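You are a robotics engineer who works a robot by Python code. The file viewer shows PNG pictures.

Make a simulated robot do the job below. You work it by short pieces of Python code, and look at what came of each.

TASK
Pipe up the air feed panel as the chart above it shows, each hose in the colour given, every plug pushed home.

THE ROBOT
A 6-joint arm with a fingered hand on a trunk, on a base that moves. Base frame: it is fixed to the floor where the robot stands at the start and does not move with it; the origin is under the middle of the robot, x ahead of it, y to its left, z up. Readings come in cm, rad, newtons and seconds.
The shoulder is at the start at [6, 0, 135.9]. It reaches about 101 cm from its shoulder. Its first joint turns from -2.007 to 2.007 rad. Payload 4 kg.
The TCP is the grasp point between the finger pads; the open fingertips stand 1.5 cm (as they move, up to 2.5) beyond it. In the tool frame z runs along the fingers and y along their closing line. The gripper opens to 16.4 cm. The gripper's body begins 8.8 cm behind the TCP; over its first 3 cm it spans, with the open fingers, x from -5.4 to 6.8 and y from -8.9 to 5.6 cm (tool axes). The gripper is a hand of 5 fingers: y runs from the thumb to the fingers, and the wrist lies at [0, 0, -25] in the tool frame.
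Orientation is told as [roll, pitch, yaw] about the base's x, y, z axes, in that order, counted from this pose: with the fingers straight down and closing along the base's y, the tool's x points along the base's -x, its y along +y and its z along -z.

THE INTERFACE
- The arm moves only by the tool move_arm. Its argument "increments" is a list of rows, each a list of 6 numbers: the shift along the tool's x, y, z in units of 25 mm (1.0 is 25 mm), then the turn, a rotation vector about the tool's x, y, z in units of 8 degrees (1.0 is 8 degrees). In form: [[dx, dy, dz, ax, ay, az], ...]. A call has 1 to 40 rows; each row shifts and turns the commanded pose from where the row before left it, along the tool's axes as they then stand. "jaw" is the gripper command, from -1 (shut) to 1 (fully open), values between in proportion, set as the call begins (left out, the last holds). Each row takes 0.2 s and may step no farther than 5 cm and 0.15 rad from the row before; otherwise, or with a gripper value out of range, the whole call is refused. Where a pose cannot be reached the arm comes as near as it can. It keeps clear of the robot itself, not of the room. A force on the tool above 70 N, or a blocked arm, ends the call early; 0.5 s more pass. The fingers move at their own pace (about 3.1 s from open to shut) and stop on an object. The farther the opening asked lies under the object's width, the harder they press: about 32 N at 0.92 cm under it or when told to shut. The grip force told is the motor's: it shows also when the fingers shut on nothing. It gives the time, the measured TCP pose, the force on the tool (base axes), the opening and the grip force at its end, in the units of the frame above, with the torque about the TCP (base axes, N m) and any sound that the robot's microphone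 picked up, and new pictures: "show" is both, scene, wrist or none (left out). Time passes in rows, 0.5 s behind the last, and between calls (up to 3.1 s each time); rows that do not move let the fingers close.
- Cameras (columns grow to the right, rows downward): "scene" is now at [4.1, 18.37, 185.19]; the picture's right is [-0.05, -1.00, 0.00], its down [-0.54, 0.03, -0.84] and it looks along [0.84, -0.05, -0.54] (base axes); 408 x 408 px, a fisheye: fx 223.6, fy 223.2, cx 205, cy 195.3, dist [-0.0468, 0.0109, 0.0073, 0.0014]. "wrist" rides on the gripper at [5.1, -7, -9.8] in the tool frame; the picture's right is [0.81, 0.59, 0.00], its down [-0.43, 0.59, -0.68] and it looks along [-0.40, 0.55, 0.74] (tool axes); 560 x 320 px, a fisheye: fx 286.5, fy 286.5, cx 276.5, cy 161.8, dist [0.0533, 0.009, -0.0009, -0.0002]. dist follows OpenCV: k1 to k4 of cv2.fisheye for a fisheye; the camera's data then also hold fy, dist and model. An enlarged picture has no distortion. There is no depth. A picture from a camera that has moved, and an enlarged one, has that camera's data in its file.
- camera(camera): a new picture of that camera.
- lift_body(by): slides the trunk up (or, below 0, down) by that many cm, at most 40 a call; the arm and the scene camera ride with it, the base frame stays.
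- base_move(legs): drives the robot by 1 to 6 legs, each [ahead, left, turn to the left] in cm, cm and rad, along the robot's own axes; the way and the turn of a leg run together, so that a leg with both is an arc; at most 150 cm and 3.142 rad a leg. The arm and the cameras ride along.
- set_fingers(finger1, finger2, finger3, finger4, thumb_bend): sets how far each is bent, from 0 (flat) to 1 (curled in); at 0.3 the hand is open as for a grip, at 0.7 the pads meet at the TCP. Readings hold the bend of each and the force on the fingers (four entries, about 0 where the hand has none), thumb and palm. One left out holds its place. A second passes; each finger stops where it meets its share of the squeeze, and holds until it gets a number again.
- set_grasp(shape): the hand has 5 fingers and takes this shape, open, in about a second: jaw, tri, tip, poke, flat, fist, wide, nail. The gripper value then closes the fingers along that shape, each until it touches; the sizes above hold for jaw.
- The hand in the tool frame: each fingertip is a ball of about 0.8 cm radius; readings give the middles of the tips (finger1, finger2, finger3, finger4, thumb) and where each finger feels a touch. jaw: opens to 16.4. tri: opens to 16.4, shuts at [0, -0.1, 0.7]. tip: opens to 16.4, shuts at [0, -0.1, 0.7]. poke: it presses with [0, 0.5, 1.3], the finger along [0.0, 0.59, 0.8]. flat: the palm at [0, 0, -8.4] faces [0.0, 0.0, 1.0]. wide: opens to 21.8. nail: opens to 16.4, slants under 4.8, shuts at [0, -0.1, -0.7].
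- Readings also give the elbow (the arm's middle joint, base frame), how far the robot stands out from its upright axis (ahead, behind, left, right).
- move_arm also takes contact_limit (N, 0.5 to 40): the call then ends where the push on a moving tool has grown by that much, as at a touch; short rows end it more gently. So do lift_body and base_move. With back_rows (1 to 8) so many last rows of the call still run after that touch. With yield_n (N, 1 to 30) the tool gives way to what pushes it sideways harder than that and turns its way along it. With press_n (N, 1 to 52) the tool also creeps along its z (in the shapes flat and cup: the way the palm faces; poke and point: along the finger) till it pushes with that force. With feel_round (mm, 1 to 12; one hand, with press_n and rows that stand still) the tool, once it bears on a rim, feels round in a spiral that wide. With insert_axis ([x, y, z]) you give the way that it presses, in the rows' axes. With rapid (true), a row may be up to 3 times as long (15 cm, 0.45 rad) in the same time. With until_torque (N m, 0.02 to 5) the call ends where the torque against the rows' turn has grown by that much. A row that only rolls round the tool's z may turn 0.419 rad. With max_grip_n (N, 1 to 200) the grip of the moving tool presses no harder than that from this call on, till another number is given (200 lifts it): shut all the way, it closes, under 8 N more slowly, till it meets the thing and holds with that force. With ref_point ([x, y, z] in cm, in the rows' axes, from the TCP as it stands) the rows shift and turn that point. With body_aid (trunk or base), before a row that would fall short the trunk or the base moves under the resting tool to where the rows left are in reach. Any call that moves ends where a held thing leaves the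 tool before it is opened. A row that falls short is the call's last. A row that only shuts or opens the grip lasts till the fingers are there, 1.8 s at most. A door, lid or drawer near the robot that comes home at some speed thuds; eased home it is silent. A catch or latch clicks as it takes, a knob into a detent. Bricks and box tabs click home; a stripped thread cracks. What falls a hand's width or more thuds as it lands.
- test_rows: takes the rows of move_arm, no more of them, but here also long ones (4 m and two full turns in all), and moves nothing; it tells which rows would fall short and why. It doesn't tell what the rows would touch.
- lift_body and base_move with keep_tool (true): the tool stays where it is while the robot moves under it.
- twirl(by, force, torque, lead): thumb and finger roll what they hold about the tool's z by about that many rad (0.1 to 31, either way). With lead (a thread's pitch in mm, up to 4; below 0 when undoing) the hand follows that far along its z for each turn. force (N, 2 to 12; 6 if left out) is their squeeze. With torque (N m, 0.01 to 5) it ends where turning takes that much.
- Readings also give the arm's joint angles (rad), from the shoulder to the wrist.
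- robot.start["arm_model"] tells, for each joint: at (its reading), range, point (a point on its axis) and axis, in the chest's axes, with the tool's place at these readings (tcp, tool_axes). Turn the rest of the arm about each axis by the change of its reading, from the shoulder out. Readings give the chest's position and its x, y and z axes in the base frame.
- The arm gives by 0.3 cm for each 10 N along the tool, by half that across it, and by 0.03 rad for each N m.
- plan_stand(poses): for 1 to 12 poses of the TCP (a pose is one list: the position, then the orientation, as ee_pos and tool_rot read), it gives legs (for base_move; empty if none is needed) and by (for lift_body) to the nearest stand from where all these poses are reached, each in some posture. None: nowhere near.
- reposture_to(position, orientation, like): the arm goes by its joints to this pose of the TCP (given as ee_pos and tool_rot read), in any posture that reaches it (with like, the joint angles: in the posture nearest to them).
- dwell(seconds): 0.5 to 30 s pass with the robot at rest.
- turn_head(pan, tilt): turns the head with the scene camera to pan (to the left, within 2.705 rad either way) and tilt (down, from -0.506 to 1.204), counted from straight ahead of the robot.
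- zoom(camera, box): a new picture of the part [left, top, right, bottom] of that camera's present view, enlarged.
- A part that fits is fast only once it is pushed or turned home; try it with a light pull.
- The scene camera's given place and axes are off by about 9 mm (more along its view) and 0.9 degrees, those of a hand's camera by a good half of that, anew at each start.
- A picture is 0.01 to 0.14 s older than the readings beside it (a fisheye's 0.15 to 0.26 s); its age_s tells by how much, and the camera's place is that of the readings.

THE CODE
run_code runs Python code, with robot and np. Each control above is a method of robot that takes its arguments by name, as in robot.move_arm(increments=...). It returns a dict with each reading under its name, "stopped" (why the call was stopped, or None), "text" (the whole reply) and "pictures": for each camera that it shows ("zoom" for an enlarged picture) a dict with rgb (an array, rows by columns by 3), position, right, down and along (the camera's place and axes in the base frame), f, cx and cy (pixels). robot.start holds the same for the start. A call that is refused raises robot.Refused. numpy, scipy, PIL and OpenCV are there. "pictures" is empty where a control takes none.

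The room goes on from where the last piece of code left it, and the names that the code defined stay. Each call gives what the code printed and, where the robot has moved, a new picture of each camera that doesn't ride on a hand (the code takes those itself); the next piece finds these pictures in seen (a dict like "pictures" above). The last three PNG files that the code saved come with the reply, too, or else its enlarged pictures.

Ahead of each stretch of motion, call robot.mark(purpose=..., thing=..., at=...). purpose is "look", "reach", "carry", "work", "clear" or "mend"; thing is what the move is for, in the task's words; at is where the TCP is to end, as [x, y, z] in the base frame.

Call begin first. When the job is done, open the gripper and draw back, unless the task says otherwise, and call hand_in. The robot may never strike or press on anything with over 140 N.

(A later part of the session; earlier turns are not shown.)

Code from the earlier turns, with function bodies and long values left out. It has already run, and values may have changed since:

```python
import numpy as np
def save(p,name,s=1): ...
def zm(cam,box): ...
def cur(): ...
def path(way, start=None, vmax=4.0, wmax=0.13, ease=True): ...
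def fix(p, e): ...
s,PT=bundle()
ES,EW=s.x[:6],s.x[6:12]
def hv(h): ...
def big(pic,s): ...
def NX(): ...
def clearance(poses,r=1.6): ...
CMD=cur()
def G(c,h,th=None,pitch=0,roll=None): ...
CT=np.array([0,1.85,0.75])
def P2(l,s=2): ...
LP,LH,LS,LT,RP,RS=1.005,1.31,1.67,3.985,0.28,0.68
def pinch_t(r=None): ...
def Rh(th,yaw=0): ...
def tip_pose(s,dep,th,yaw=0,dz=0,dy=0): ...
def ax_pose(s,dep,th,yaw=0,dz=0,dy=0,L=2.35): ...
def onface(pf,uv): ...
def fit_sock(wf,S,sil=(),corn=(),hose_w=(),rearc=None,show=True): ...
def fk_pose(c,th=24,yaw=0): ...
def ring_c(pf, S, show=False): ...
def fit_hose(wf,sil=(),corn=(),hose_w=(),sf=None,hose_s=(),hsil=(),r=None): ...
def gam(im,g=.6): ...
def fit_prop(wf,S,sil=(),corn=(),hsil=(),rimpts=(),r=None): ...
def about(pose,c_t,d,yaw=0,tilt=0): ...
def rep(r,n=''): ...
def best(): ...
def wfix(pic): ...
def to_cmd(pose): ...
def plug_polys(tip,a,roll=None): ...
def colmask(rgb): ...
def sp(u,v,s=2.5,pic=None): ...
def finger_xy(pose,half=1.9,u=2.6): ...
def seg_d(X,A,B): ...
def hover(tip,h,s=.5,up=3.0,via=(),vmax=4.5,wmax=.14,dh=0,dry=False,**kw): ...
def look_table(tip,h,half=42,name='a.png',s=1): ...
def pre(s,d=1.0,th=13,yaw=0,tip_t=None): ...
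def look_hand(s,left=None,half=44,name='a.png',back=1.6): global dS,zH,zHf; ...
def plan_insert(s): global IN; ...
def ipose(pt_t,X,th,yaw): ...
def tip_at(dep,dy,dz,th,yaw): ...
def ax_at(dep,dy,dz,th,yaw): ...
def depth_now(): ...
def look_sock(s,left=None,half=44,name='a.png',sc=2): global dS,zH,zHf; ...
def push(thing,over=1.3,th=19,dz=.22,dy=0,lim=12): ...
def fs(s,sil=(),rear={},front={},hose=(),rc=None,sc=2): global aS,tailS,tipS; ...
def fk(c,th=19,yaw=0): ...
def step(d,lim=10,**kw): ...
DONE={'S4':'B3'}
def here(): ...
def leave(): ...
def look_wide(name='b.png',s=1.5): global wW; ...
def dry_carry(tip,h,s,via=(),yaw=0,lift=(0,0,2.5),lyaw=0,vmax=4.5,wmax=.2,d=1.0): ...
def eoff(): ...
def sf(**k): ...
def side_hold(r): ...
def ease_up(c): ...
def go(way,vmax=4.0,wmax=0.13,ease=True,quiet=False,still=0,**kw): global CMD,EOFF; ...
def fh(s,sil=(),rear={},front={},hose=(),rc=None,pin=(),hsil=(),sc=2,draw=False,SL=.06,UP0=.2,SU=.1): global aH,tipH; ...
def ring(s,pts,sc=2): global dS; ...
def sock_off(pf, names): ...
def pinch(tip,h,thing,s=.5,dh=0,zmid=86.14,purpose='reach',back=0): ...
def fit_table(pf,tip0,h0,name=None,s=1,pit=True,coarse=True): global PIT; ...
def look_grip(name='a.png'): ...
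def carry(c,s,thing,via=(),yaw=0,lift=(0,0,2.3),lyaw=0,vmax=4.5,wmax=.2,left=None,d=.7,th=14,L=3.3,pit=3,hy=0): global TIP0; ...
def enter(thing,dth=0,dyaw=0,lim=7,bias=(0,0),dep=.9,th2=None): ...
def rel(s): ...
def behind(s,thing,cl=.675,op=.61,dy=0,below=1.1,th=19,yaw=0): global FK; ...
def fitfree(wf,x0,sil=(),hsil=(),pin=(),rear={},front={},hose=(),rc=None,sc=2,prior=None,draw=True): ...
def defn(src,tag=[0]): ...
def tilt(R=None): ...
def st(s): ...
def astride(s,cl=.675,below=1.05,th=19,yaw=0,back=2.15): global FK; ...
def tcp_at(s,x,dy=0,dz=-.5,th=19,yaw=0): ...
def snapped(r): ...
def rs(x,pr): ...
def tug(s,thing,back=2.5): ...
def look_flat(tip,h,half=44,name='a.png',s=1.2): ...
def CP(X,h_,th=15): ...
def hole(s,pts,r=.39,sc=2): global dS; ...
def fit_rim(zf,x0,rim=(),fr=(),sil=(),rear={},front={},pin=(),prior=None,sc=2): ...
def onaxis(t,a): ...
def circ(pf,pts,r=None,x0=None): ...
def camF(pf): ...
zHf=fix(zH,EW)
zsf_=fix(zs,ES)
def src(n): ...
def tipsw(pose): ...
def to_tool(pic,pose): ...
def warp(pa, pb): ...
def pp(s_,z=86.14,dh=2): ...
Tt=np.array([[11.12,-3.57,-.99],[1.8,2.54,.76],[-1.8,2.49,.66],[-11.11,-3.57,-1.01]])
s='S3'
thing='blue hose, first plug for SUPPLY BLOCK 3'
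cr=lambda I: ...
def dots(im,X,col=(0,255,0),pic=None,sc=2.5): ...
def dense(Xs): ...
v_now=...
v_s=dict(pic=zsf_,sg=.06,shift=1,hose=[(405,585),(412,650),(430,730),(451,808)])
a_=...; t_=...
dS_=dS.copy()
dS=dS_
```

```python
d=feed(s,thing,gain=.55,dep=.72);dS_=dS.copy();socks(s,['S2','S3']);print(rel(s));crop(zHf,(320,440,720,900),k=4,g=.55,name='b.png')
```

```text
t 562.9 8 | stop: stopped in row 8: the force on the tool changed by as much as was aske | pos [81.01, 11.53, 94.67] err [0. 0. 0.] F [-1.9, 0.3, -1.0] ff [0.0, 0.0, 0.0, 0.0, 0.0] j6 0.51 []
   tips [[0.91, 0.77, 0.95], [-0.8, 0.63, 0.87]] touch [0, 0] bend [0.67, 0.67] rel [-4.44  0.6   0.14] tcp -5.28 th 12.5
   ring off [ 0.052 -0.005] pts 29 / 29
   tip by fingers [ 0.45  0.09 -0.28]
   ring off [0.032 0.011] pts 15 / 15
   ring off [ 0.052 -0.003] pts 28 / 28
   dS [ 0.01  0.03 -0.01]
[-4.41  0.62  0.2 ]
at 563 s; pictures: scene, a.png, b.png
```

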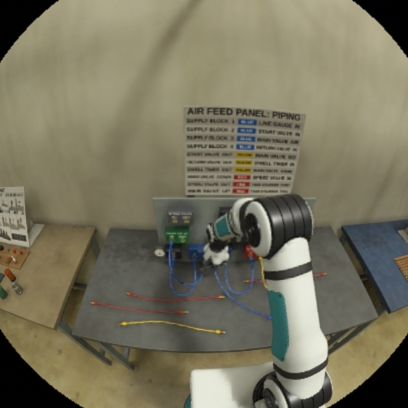

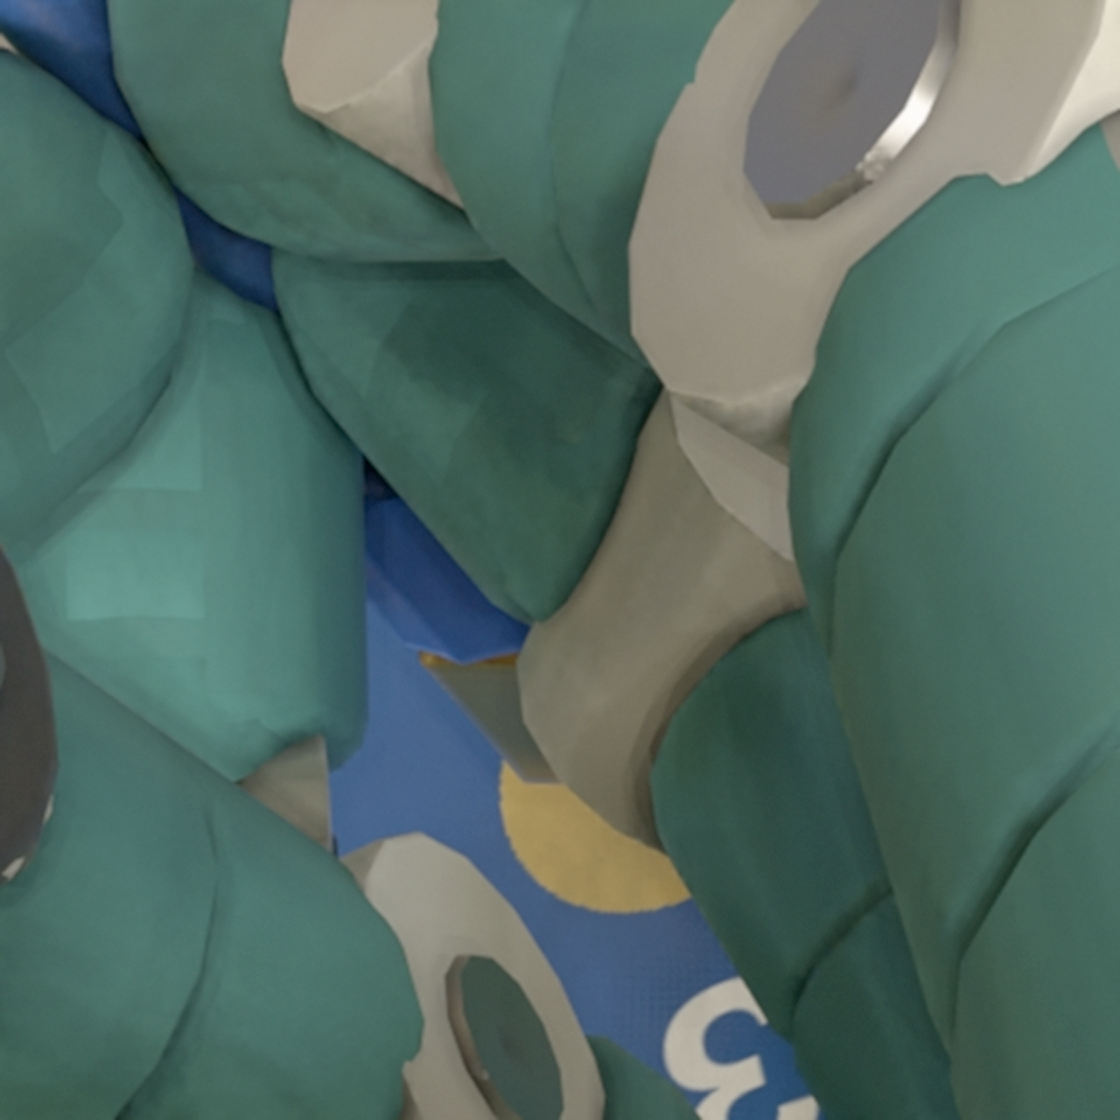

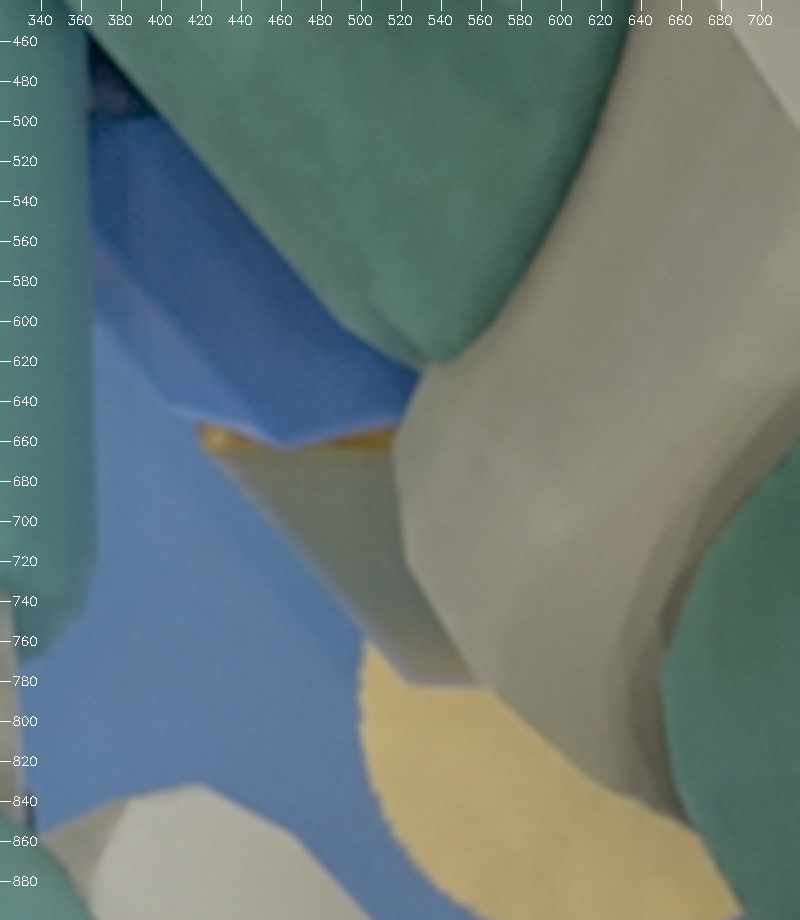

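```python
v_now=dict(sil=[(367,600),(385,623),(404,645)],rim=[(368,504),(396,498)],fr=[(420,650),(464,664),(512,652)],hsil=[(425,669),(470,721),(520,779),(555,783)],front={1:(523,783)},rear={1:(418,663)})
for dep in(None,0.):
    t2,a2=wfit(v_now,[],yaw=(-6,3),rp=(-10,3),UP=(.5,.1),s=s,LAT=(.0,.07),dep=dep)
```

```text
tip [86.81 10.83 93.54] head -6.7 (in hand -8.5) pitch 0.7 L 4.97 lat 0.05 up 0.48 rms 0.37 sd [0.1  0.08 0.1  0.81 0.98] k [ 0.041 -0.    -0.    -0.     0.     0.     0.   ] shift [0. 0. 0. 0.]
   tip in tool [-0.73  5.41  2.36] rel pitch -11.8 [ 0.51 -0.14 -0.19]
tip [86.62 10.92 93.66] head -6.7 (in hand -8.4) pitch 0.3 L 4.78 lat -0.01 up 0.31 rms 0.76 sd [0.17 0.09 0.12 0.81 1.14] k [0.042 0.    0.    0.    0.001 0.    0.   ] shift [0. 0. 0. 0.]
   tip in tool [-0.64  5.26  2.2 ] rel pitch -12.2 [ 0.33 -0.05 -0.07]
at 563 s; pictures: none, as the robot has not moved
```

```python
ok=hhome(s,thing,z=.3,fw=1.6,th=14);hlook(s)
```

```text
{'table': (7.99, 'f1', 0), 'panel': (4.33, 'f3', 0), 'blocks': (0.93, 'f3', 0), 'barrel': (4.97, 'wrist', 0)}
t 564.4 6 | stop:  | pos [82.05, 10.86, 94.73] err [-0.54 -0.13 -0.02] F [-11.3, 0.6, 0.0] ff [0.0, 4.8, 7.6, 0.0, 0.0] j6 0.497 ['heard: snap']
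   tips [[0.91, 0.31, 0.92], [-0.76, 0.32, 0.83]] touch [[0.77, 0.42, 1.0], [-0.59, 0.31, 0.95]] bend [0.69, 0.69] rel [-3.73 -0.04  0.22] tcp -4.23 th 13.6
   snapped True
   no ring
at 564 s; pictures: scene, a.png
```

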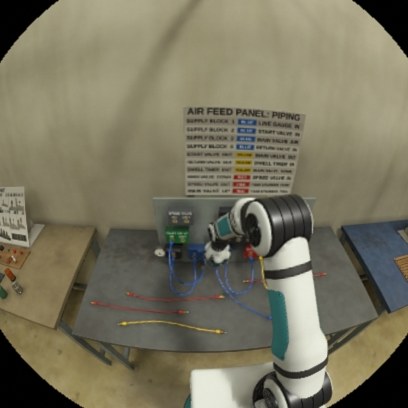

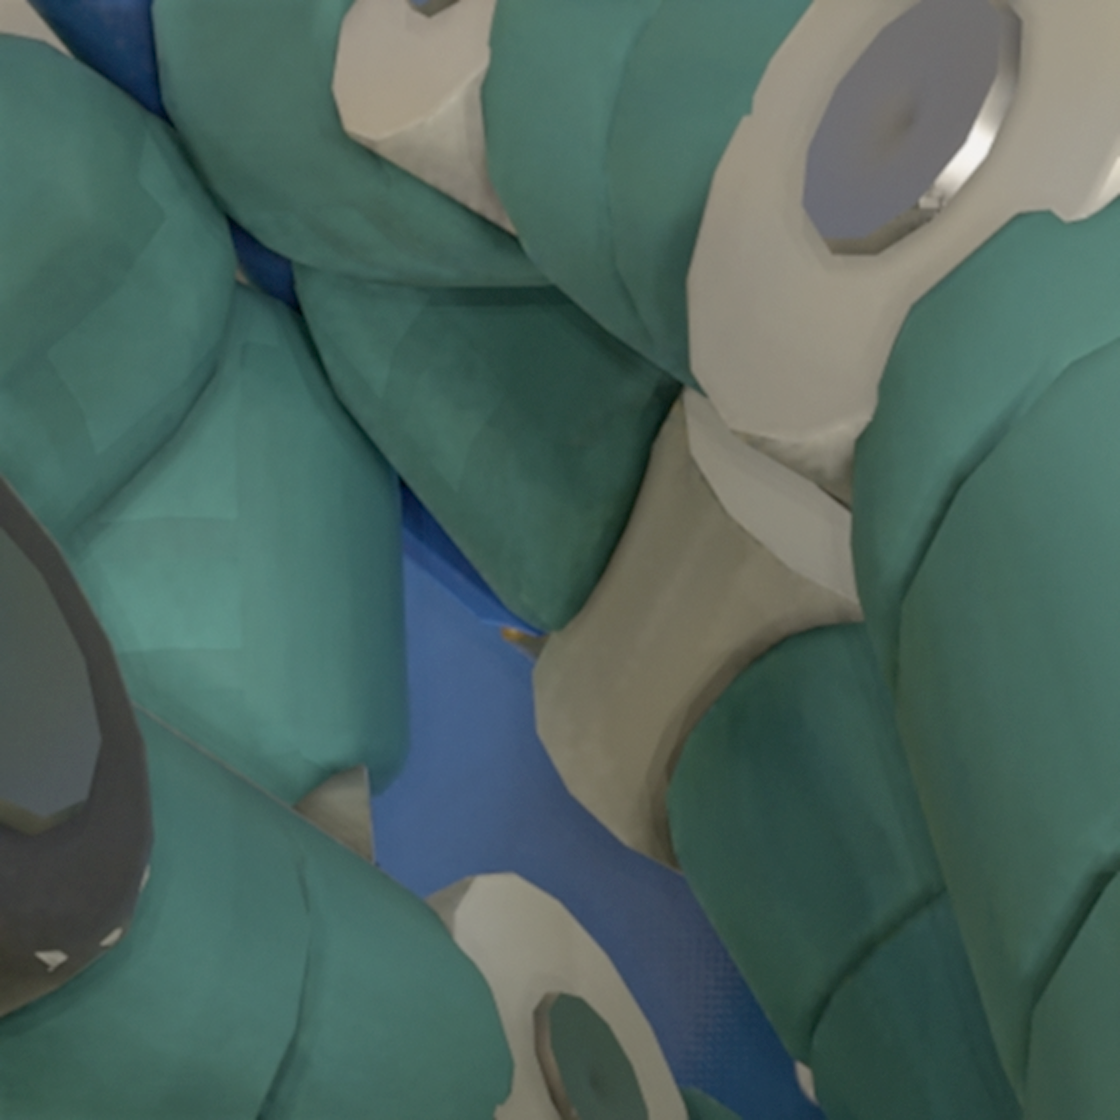

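```python
Fx=hout(s,thing,to=-5.6,side=.6);print(Fx)
zs=zm('scene',[235,285,295,345]);zsf=fix(zs,ES);save(gam(big(zs,2.5),.8),'b.png')
```

```text
t 565.1 3 | stop: stopped in row 2: the held thing left the tool; the commanded pose is  | pos [81.99, 10.87, 94.63] err [0. 0. 0.] F [-5.6, 0.7, 0.5] ff [0.0, 0.1, 0.0, 0.0, 0.0] j6 0.496 []
t 565.9 2 | stop:  | pos [81.07, 11.04, 94.87] err [0.39 0.   0.12] F [5.6, 0.1, -0.4] ff [0.0, 0.0, 0.0, 0.0, 0.0] j6 0.459 []
   tips [[0.85, 0.75, 1.02], [-0.79, 0.88, 1.09]] touch [0, 0] bend [0.66, 0.66] rel [-4.16  0.14  0.32] tcp -5.21 th 14.5
t 567.1 fingers | stop:  | pos [80.79, 11.0, 94.73] err [ 0.11 -0.04 -0.02] F [0.0, -0.5, -0.3] ff [0.0, 0.0, 0.1, 0.1, 0.1] j6 0.464 []
   ring off [0.013 0.012] pts 38 / 46
5.6
at 567 s; pictures: scene, a.png, b.png
```

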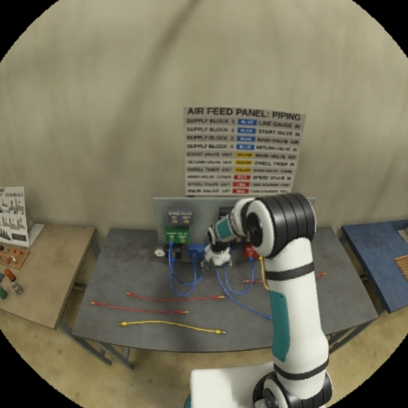

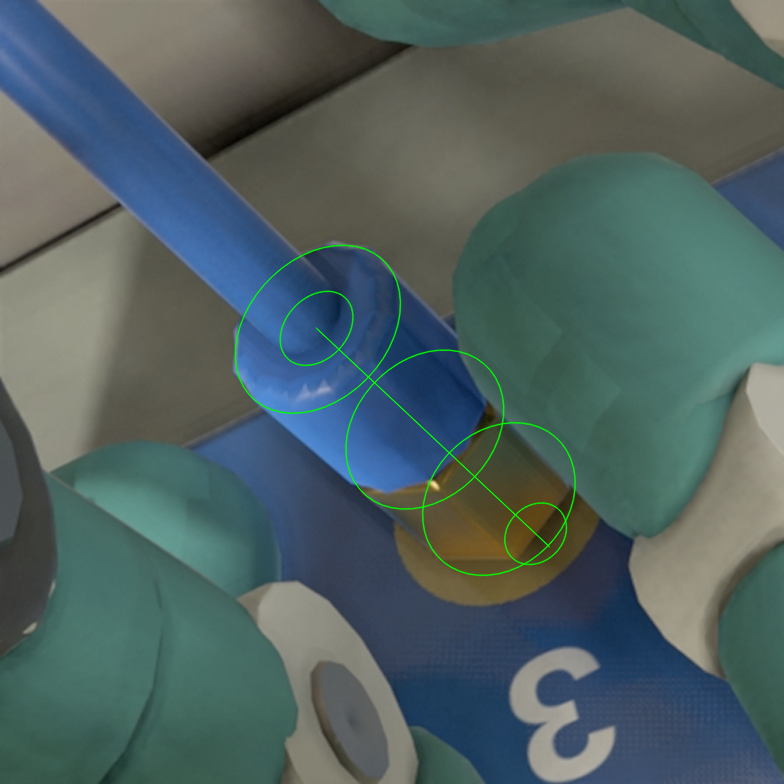

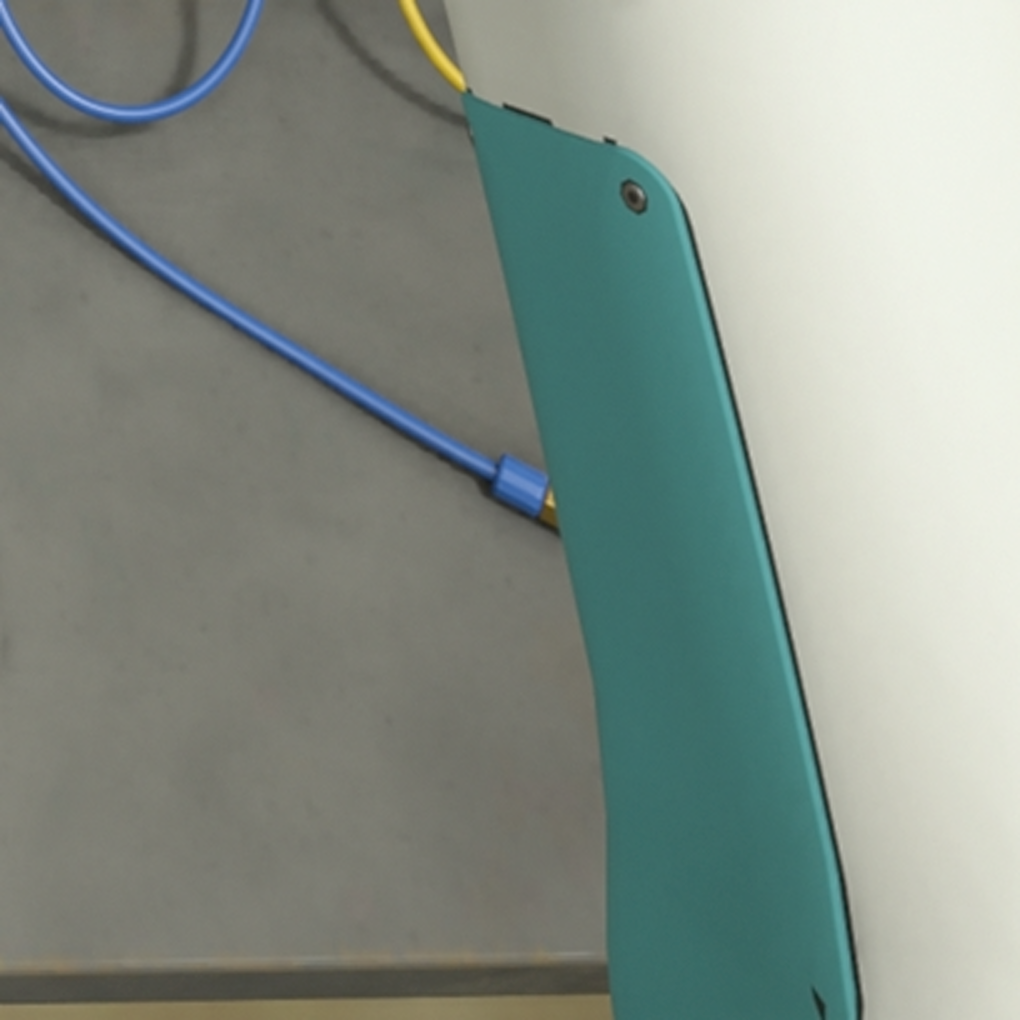

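```python
DONE['S3']='B4'
rear=sp(497,472);b_=sp(545,496);h=float(np.degrees(np.arctan2(*(b_-rear)[[1,0]])));tip=rear+LT*hv(h);print(np.round(tip,2),h)
defn('''
def hclear(poses,r=(3.1,11.7),extra={}):
    C,rad,nm=hand_spheres(r);o={}
    for k,X in {**LOOPS,**extra}.items():
        Y=dense([X]);b=(99,)
        for i,(p,R) in enumerate(poses):
            d=np.linalg.norm((p+C@R.T)[:,None]-Y[None],axis=2).min(1)-rad-.3;j=d.argmin()
            if d[j]<b[0]: b=(round(float(d[j]),1),nm[j],i)
        if b[0]<4: o[k]=b
    return o
''')
s='AIR';thing='blue hose, second plug for MAIN VALVE AIR'
P=pp(-.7)
print(np.round(P[0]+Tt@P[1].T,1))
for z in(86.14,88.2,90,92): print(z,hclear([pp(-.7,z)]))
```

```text
[ 54.58 -12.95  85.75] -119.88956057753002
[[ 69.4  -9.1  86.7]
 [ 58.2 -10.3  86.3]
 [ 55.   -8.6  86.4]
 [ 49.7   1.3  86.7]]
86.14 {('DTin', 'RVout'): (2.2, 'f1', 0)}
88.2 {('DTin', 'RVout'): (1.2, 'f1', 0)}
90 {('DTin', 'RVout'): (0.8, 'f1', 0)}
92 {('DTin', 'RVout'): (1.8, 'f1', 0)}
at 567 s; pictures: none, as the robot has not moved
```

```python
via=[G([67,5,102],-40,13),G([58,-6,94],-108,12)]
S3X=np.array([[83.3,10.9,93.7],[78,10.6,93],[73,8.8,90.5],[68,6,87.5],[63.5,1.5,85.7],[60,-3.7,85.4],[57,-8.6,85.6]])
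p,R=CMD;st_=about(CMD,CT,(-2.5,0,5.5),-5,0)
ps=path([to_cmd(w) for w in via+[pp(-.7,88.2)]],st_,4.5,.148);print(hclear([st_]+ps))
```

```text
{('S4', 'RVin'): (2.5, 'f1', 14), ('DTin', 'RVout'): (1.3, 'f1', 15)}
at 567 s; pictures: none, as the robot has not moved
```

```python
away('blue hose',d=(-2.5,0,5.5),yaw=-5)
c,tip,h=approach(tip,h,thing,via,ws=.4)
```

```text
t 568.2 3 | stop:  | pos [78.28, 11.05, 100.39] err [ 0.09 -0.16  0.14] F [0.4, 0.8, -0.4] ff [0.1, 0.0, 0.1, 0.0, 0.1] j6 0.534 []
t 569.4 fingers | stop:  | pos [78.3, 11.06, 100.37] err [ 0.11 -0.15  0.12] F [-0.5, 0.8, 0.0] ff [0.0, 0.0, 0.1, 0.0, 0.1] j6 0.536 []
15 rows {'table': (2.3, 'f2', 14), 'panel': (8.34, 'f2', 0), 'blocks': (4.94, 'f2', 0), 'barrel': (7.65, 'body', 0)}
t 573.0 17 | stop:  | pos [57.91, -6.82, 88.43] err [ 0.18  0.21 -0.04] F [-0.3, -0.4, -0.6] ff [0.0, 0.0, 0.0, 0.1, 0.1] j6 0.445 []
   table plug [ 54.33 -13.13  85.71] h -122.3 pitch -2.6 fill 0.83
   table plug [ 54.32 -13.21  85.75] h -120.9 pitch 0.0 fill 0.83
t 574.0 5 | stop:  | pos [58.11, -7.1, 86.33] err [ 0.36  0.11 -0.11] F [0.0, -1.3, -0.4] ff [0.1, 0.1, 0.1, 0.0, 0.0] j6 0.412 []
   table plug [ 54.49 -13.    85.75] h -121.6 pitch 0.0 fill 0.79
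   along/lat [ 0.27 -0.11] centre [57.18 -8.83 85.98]
   dz 0.10
t 575.3 fingers | stop:  | pos [57.95, -7.14, 86.7] err [0.2  0.07 0.26] F [-0.6, -3.4, 8.7] ff [0.0, 9.4, 0.0, 0.0, 0.0] j6 0.421 []
   tips [[0.86, 1.17, 0.99], [-0.88, 0.85, 0.79]] pinch z 86.04
at 575 s; pictures: scene, a.png, b.png, c.png
```

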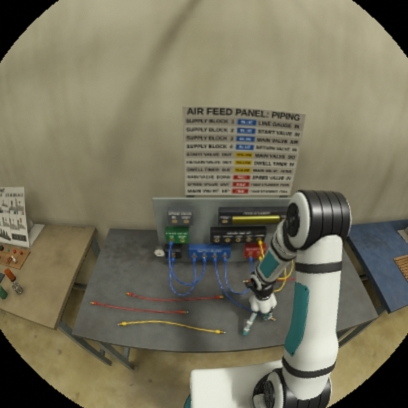

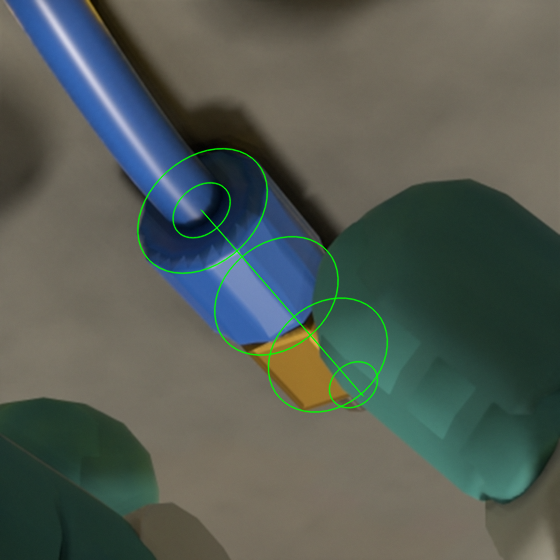

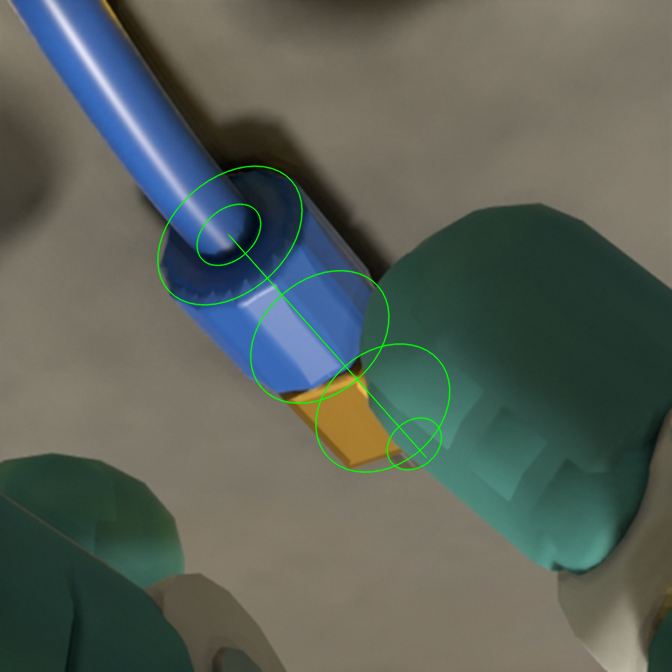

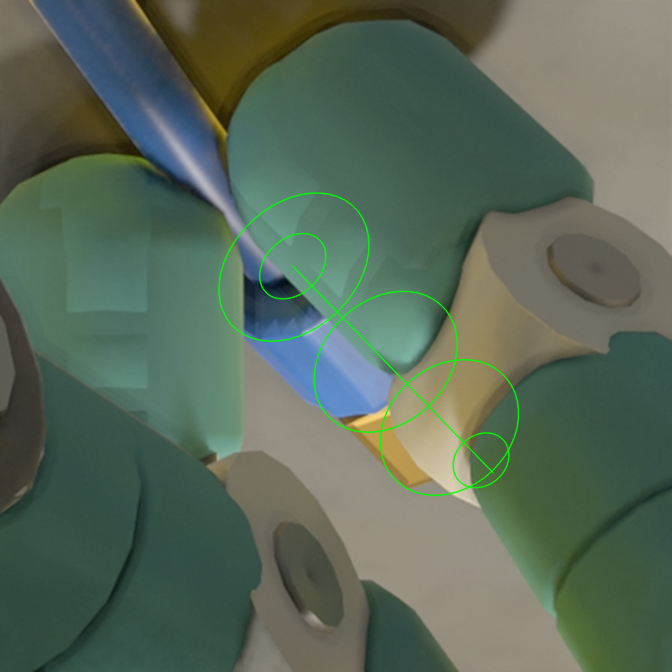

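```python
if lift1(s,thing,(-.3,.6,3.2),0): sides()
else: glook()
```

```text
t 576.7 6 | stop:  | pos [57.68, -6.53, 89.57] err [ 0.23  0.08 -0.07] F [0.5, -0.3, 0.5] ff [0.0, 0.0, 0.0, 0.0, 0.0] j6 0.468 []
   tips [[11.27, -3.61, -1.05], [0.8, 0.68, 0.99], [-0.88, 0.56, 0.65], [-11.21, -3.55, -1.11]]
t 578.0 fingers | stop:  | pos [57.69, -6.55, 89.54] err [ 0.24  0.06 -0.1 ] F [-0.2, -0.4, -0.7] ff [0.1, 0.0, 0.0, 0.0, 0.0] j6 0.468 []
    [0.67, 0.66, 0.68, 0.71, 1.0] [[1.08, -0.33, 0.79], [0.84, 0.89, 0.98], [-0.8, 0.83, 0.77], [-0.66, -0.45, 0.44]] [0.1, 0.0, 0.0, 0.1, 0.0, 0.0]
at 580 s; pictures: scene, a.png, b.png
```

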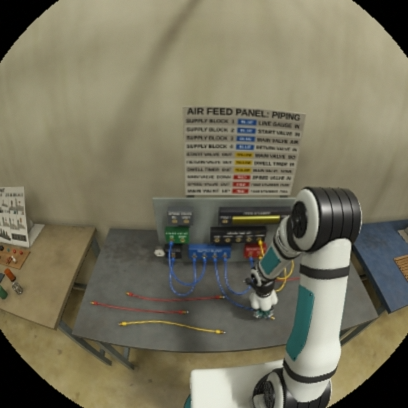

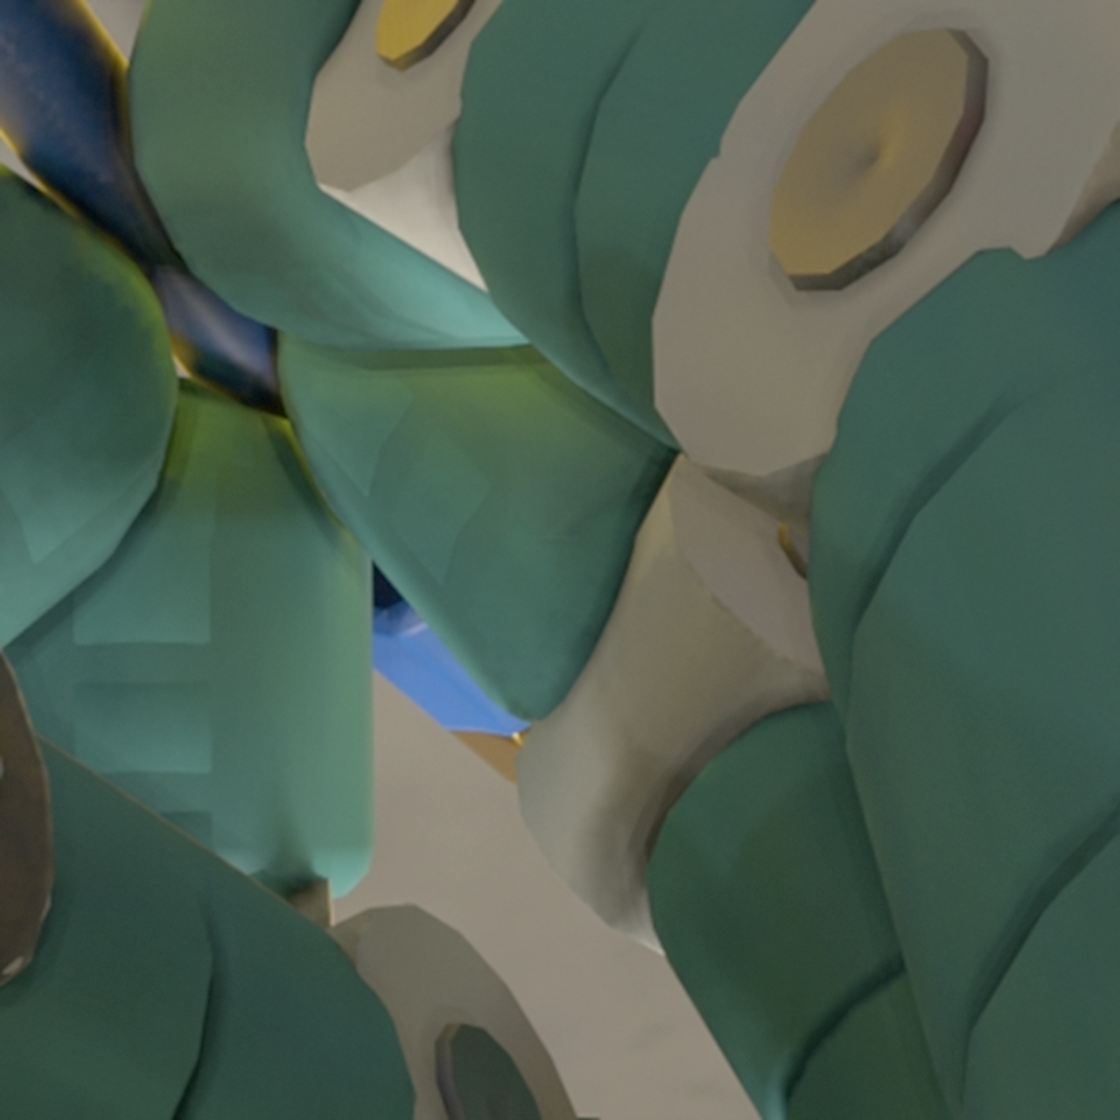

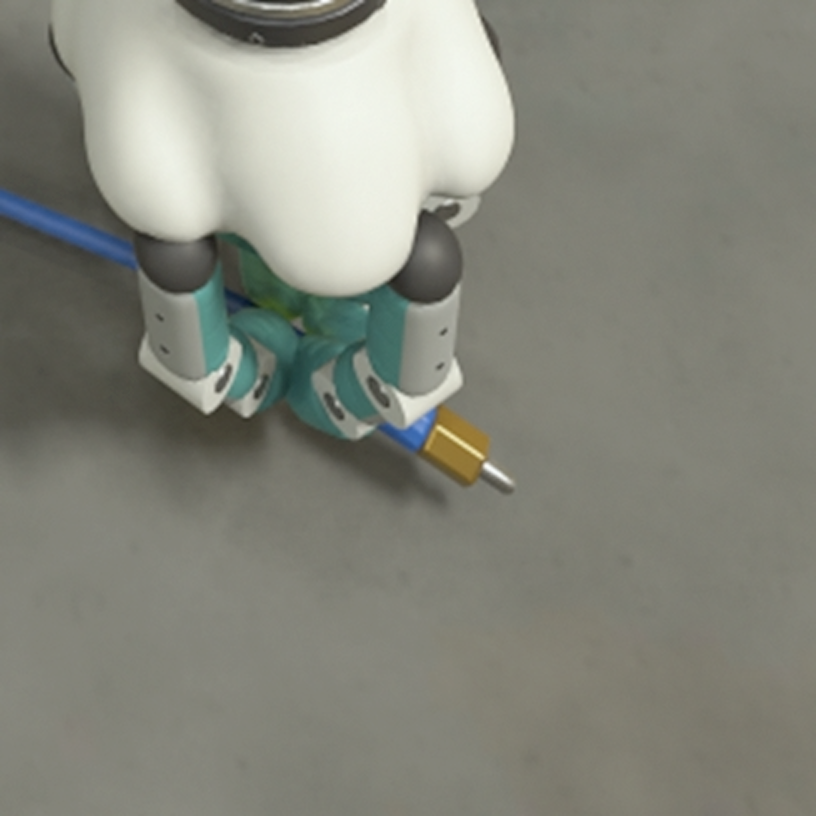

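```python
v_sc=dict(pic=zsf_,sg=.04,shift=1,pin=[(515,490),(490,462),(505,475),(484,477),(500,490)],hsil=[(445,406),(465,420),(486,435),(425,459),(445,473),(465,486)],sil=[(385,433),(400,443),(415,453)],hose=[(10,203),(65,228),(120,255),(235,303)])
v_now=dict(sil=[(376,668),(410,697),(443,726)],rim=[(377,636),(400,635),(422,627)],fr=[(458,730),(485,733),(510,735)],hsil=[(460,738),(487,760),(513,781)],hose=[(50,60),(115,175),(185,285),(235,360)])
t_,a_=wfit(v_now,[v_sc],yaw=(-2,4),rp=(-17,6),UP=(.3,.15),draw=True);OLD=(zHf,zsf_,cur());setgrip(t_,a_)
via=[to_cmd(w) for w in [G([60,-8.5,96],-98,13),G([66,-7.5,103.5],-52,16),G([74,-1.5,106],-12,18)]]
hcarry(s,thing,via,th=19,yaw=1,d=.9,dry=True,vmax=3,wmax=.12)
pe=pre(s,.9,19,1);print(hclear(path2(via+[pe],CMD),(1.1,1.1)))
for th in(17,19,21,23):
    R=Rh(th,0);p=PT[s]-3.6*NX()+[0,0,.3]-R@np.array([0,.3,.85]);print(th,clearance([(p,R)],(1.,1.)))
```

```text
tip [ 54.14 -11.67  87.92] head -123.1 (in hand -6.2) pitch -10.2 L 5.29 lat 0.15 up 0.04 rms 1.23 sd [0.07 0.06 0.07 0.46 0.78] k [ 0.051 -0.039 -0.002 -0.     0.181 -0.014 -0.001] shift [ 0.17 -0.06  0.    0.  ]
   tip in tool [-0.69  5.72  2.85] rel pitch -22.0 
20 rows th 19.0 yaw 1.0 {'table': (4.07, 'f4', 0), 'panel': (7.73, 'f3', 19), 'blocks': (4.33, 'f3', 19), 'barrel': (3.97, 'body', 19)}
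every row is in reach
{}
17 {'table': (18.46, 'f1', 0), 'panel': (4.47, 'f2', 0), 'blocks': (1.07, 'f2', 0), 'barrel': (0.42, 'body', 0)}
19 {'table': (18.44, 'f1', 0), 'panel': (4.64, 'f3', 0), 'blocks': (1.24, 'f3', 0), 'barrel': (0.8, 'body', 0)}
21 {'table': (18.42, 'f1', 0), 'panel': (4.81, 'f2', 0), 'blocks': (1.41, 'f2', 0), 'barrel': (1.19, 'body', 0)}
23 {'table': (18.4, 'f1', 0), 'panel': (4.99, 'f2', 0), 'blocks': (1.59, 'f2', 0), 'barrel': (1.57, 'body', 0)}
at 580 s; pictures: scene, b.png, c.png
```

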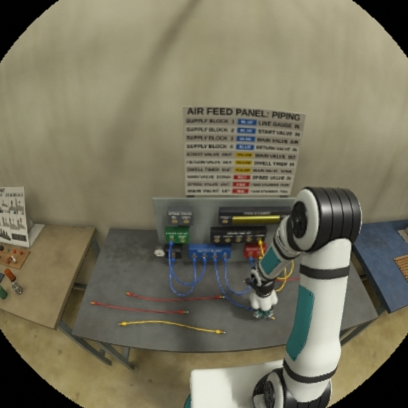

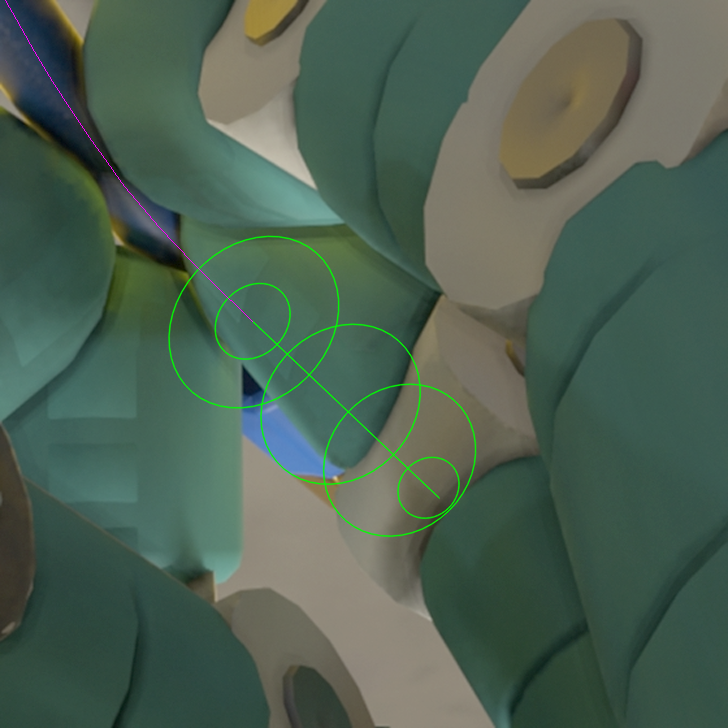

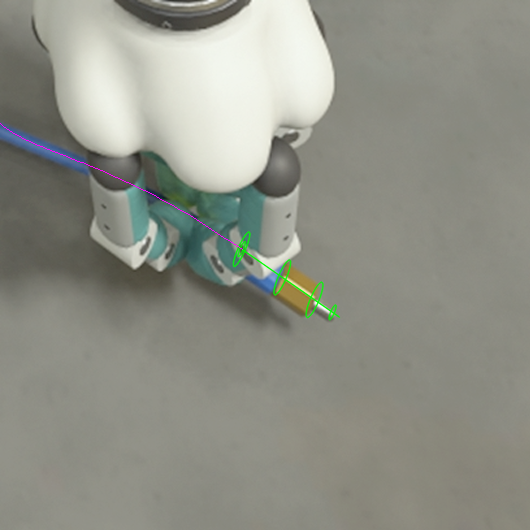

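```python
r=hcarry(s,thing,via,th=21,yaw=3,d=1.,vmax=3,wmax=.12);sview(s);socks(s,['DOWN','AIR','UP','HOME'])
crop(zHf,(320,500,760,1000),k=4,g=.55,name='c.png')
```

```text
20 rows th 21.0 yaw 3.0 {'table': (4.07, 'f4', 0), 'panel': (7.94, 'f3', 19), 'blocks': (4.54, 'f3', 19), 'barrel': (4.47, 'body', 19)}
t 584.4 22 | stop:  | pos [78.71, 1.59, 104.89] err [ 0.15 -0.19  0.13] F [0.5, 0.4, -0.4] ff [0.0, 0.1, 0.1, 0.0, 0.1] j6 0.419 []
   tips [[0.84, 0.89, 0.98], [-0.8, 0.83, 0.77]] touch [0, 0] bend [0.66, 0.68] rel [-6.21  0.39  0.17] tcp -7.33 th 21.2
   ring off [ 0.042 -0.017] pts 9 / 9
socket at [[396. 356.]]
   ring off [ 0.029 -0.01 ] pts 12 / 12
   ring off [ 0.039 -0.028] pts 8 / 8
   no ring
   ring off [ 0.098 -0.039] pts 18 / 18
   dS [ 0.05  0.04 -0.04]
at 584 s; pictures: scene, a.png, b.png, c.png
```

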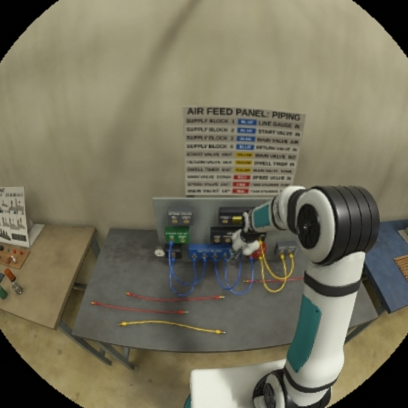

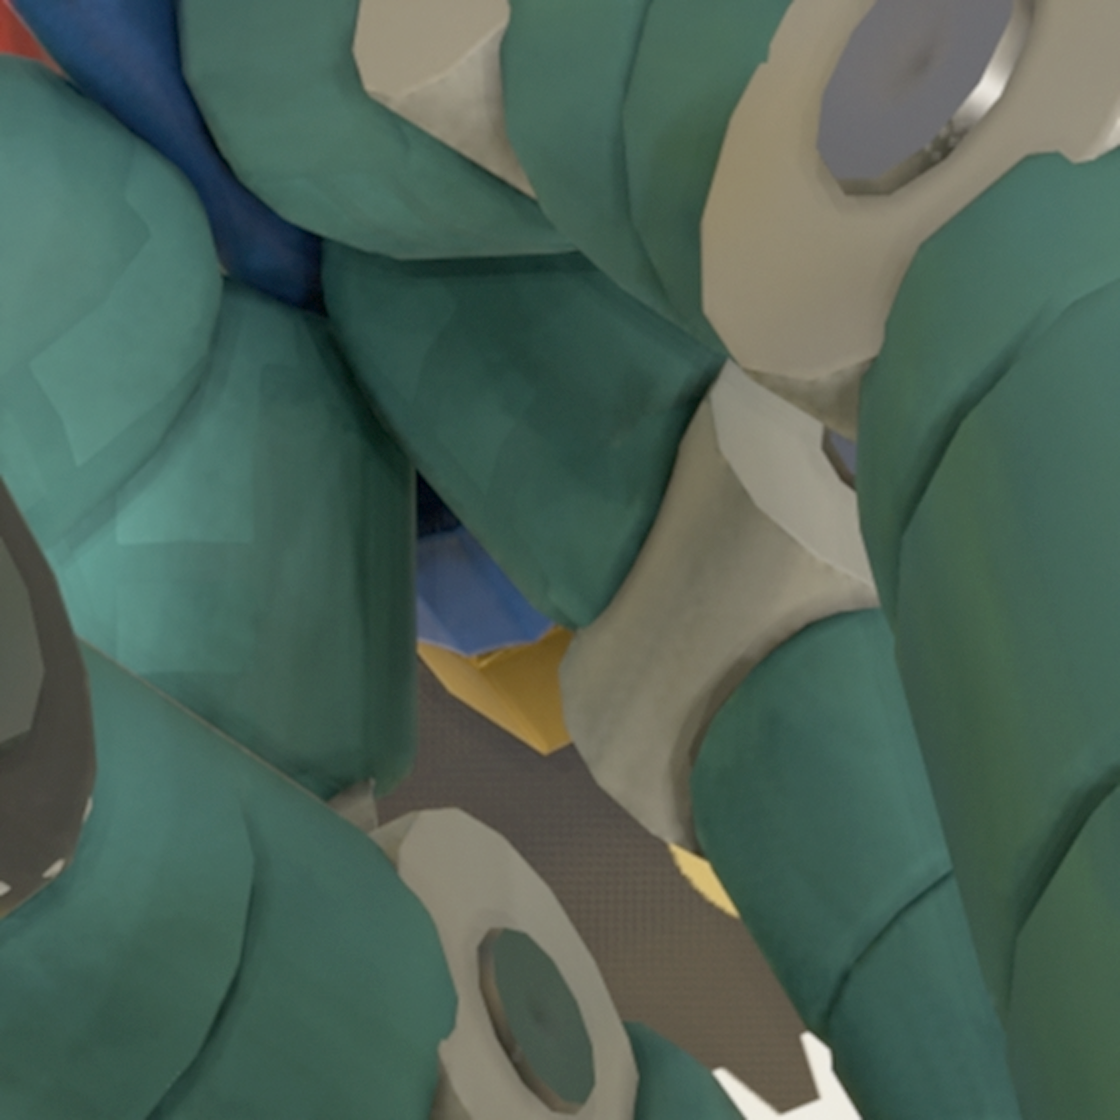

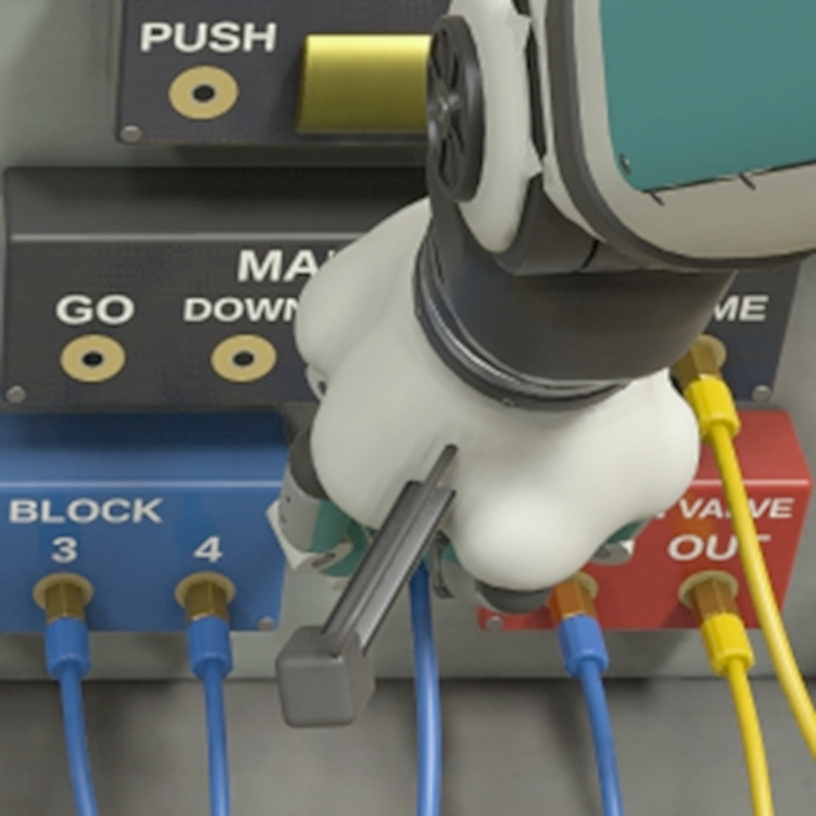

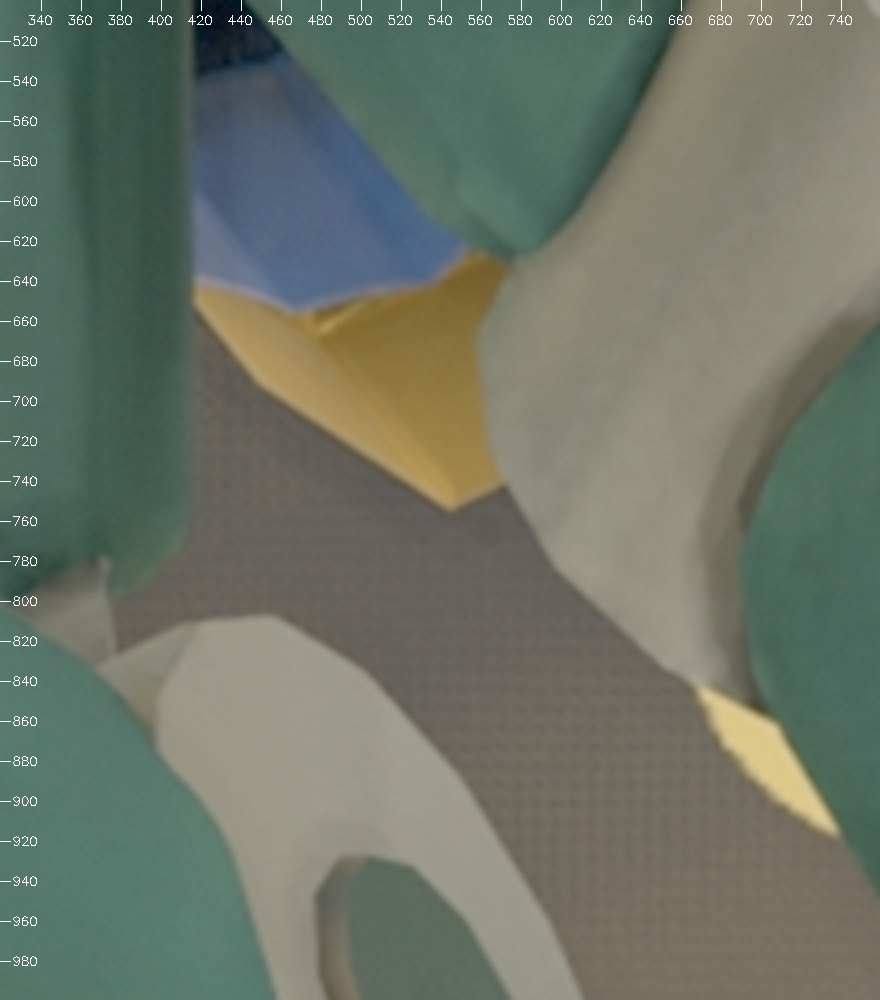

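```python
v_now=dict(rim=[(420,540),(440,535),(460,528)],fr=[(422,641),(467,655),(533,642),(552,627)],hsil=[(420,659),(440,682),(495,722),(565,745)],front={2:(448,691),1:(545,755)},rear={1:(480,668)},hose=[(105,30),(160,120),(215,205),(270,265)])
v_s=dict(pic=zsf_,sg=.06,shift=1,hose=[(420,580),(425,660),(429,740),(429,810)])
for rp in((-22,2),(-22,5)):
    t_,a_=wfit(v_now,[v_s],yaw=(-8,5),rp=rp,UP=(.2,.15),s=s,LAT=(.03,.1),draw=True)
```

```text
tip [ 84.63   0.74 103.87] head -9.6 (in hand -12.3) pitch -2.5 L 4.90 lat -0.04 up 0.32 rms 0.61 sd [0.27 0.11 0.14 0.52 0.68] k [ 0.039  0.033 -0.003 -0.001  0.058  0.002  0.   ] shift [-0.05  0.    0.    0.  ]
   tip in tool [-0.98  5.14  3.08] rel pitch -23.7 [-1.45 -0.53 -0.29]
tip [ 84.61   0.75 103.88] head -9.6 (in hand -12.3) pitch -2.6 L 4.88 lat -0.05 up 0.30 rms 0.60 sd [0.26 0.11 0.14 0.52 0.68] k [ 0.04   0.033 -0.003 -0.001  0.062  0.003  0.   ] shift [-0.05  0.    0.    0.  ]
   tip in tool [-0.97  5.12  3.06] rel pitch -23.8 [-1.48 -0.52 -0.28]
at 584 s; pictures: b.png, c.png
```

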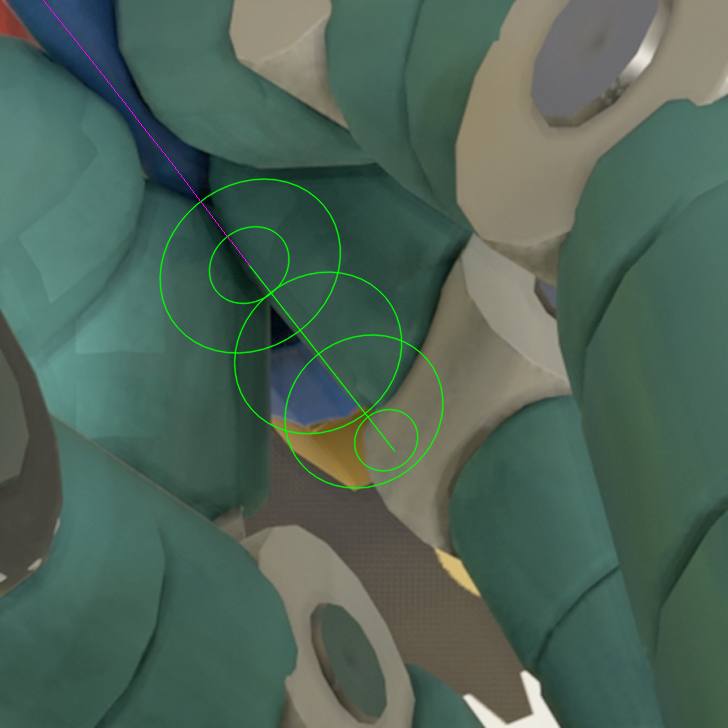

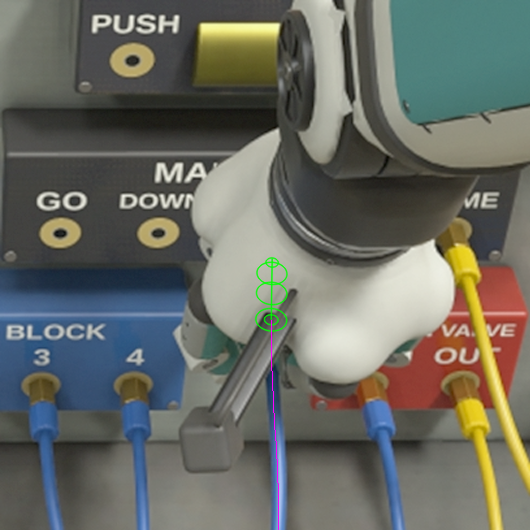

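```python
t_,a_=wfit(v_now,[v_s],yaw=(-8,5),rp=(-22,3),UP=(.33,.08),s=s,LAT=(.03,.07));setgrip(t_,a_)
defn('''
def aim2(s,thing,names,d=.45,yaw=0,dt=0):
    global dS
    e=tipnow(s);mv=(-d-e@NX())*NX()-(e-(e@NX())*NX());P=about(CMD,GRIP['tip'],mv,yaw,dt)
    robot.mark(purpose='carry',thing=thing,at=[float(x) for x in P[0]])
    r=go([P],vmax=.5,wmax=.06,ease=False,still=2);socks(s,names);print('   tip',np.round(tipnow(s),2));d_=dS.copy();hlook(s);dS=d_
''')
aim2(s,thing,['DOWN','AIR','HOME'],d=.55,yaw=7.5,dt=-2);crop(zHf,(320,480,760,1000),k=4,g=.55,name='c.png')
```

```text
tip [ 84.71   0.71 103.83] head -9.6 (in hand -12.2) pitch -2.4 L 4.98 lat -0.03 up 0.36 rms 0.60 sd [0.14 0.06 0.08 0.5  0.59] k [ 0.04   0.031 -0.003 -0.001  0.058  0.002  0.   ] shift [-0.05  0.    0.    0.  ]
   tip in tool [-1.01  5.19  3.14] rel pitch -23.6 [-1.38 -0.56 -0.32]
t 585.7 5 | stop:  | pos [79.49, 1.49, 104.97] err [ 0.2  -0.07  0.09] F [0.1, 0.4, -0.1] ff [0.1, 0.0, 0.0, 0.0, 0.0] j6 0.379 []
   no ring
   ring off [0.073 0.104] pts 30 / 42
   no ring
   dS [0.04 0.05 0.07]
   tip [-0.49  0.16 -0.09]
   ring off [0.073 0.104] pts 30 / 42
at 586 s; pictures: scene, a.png, c.png
```

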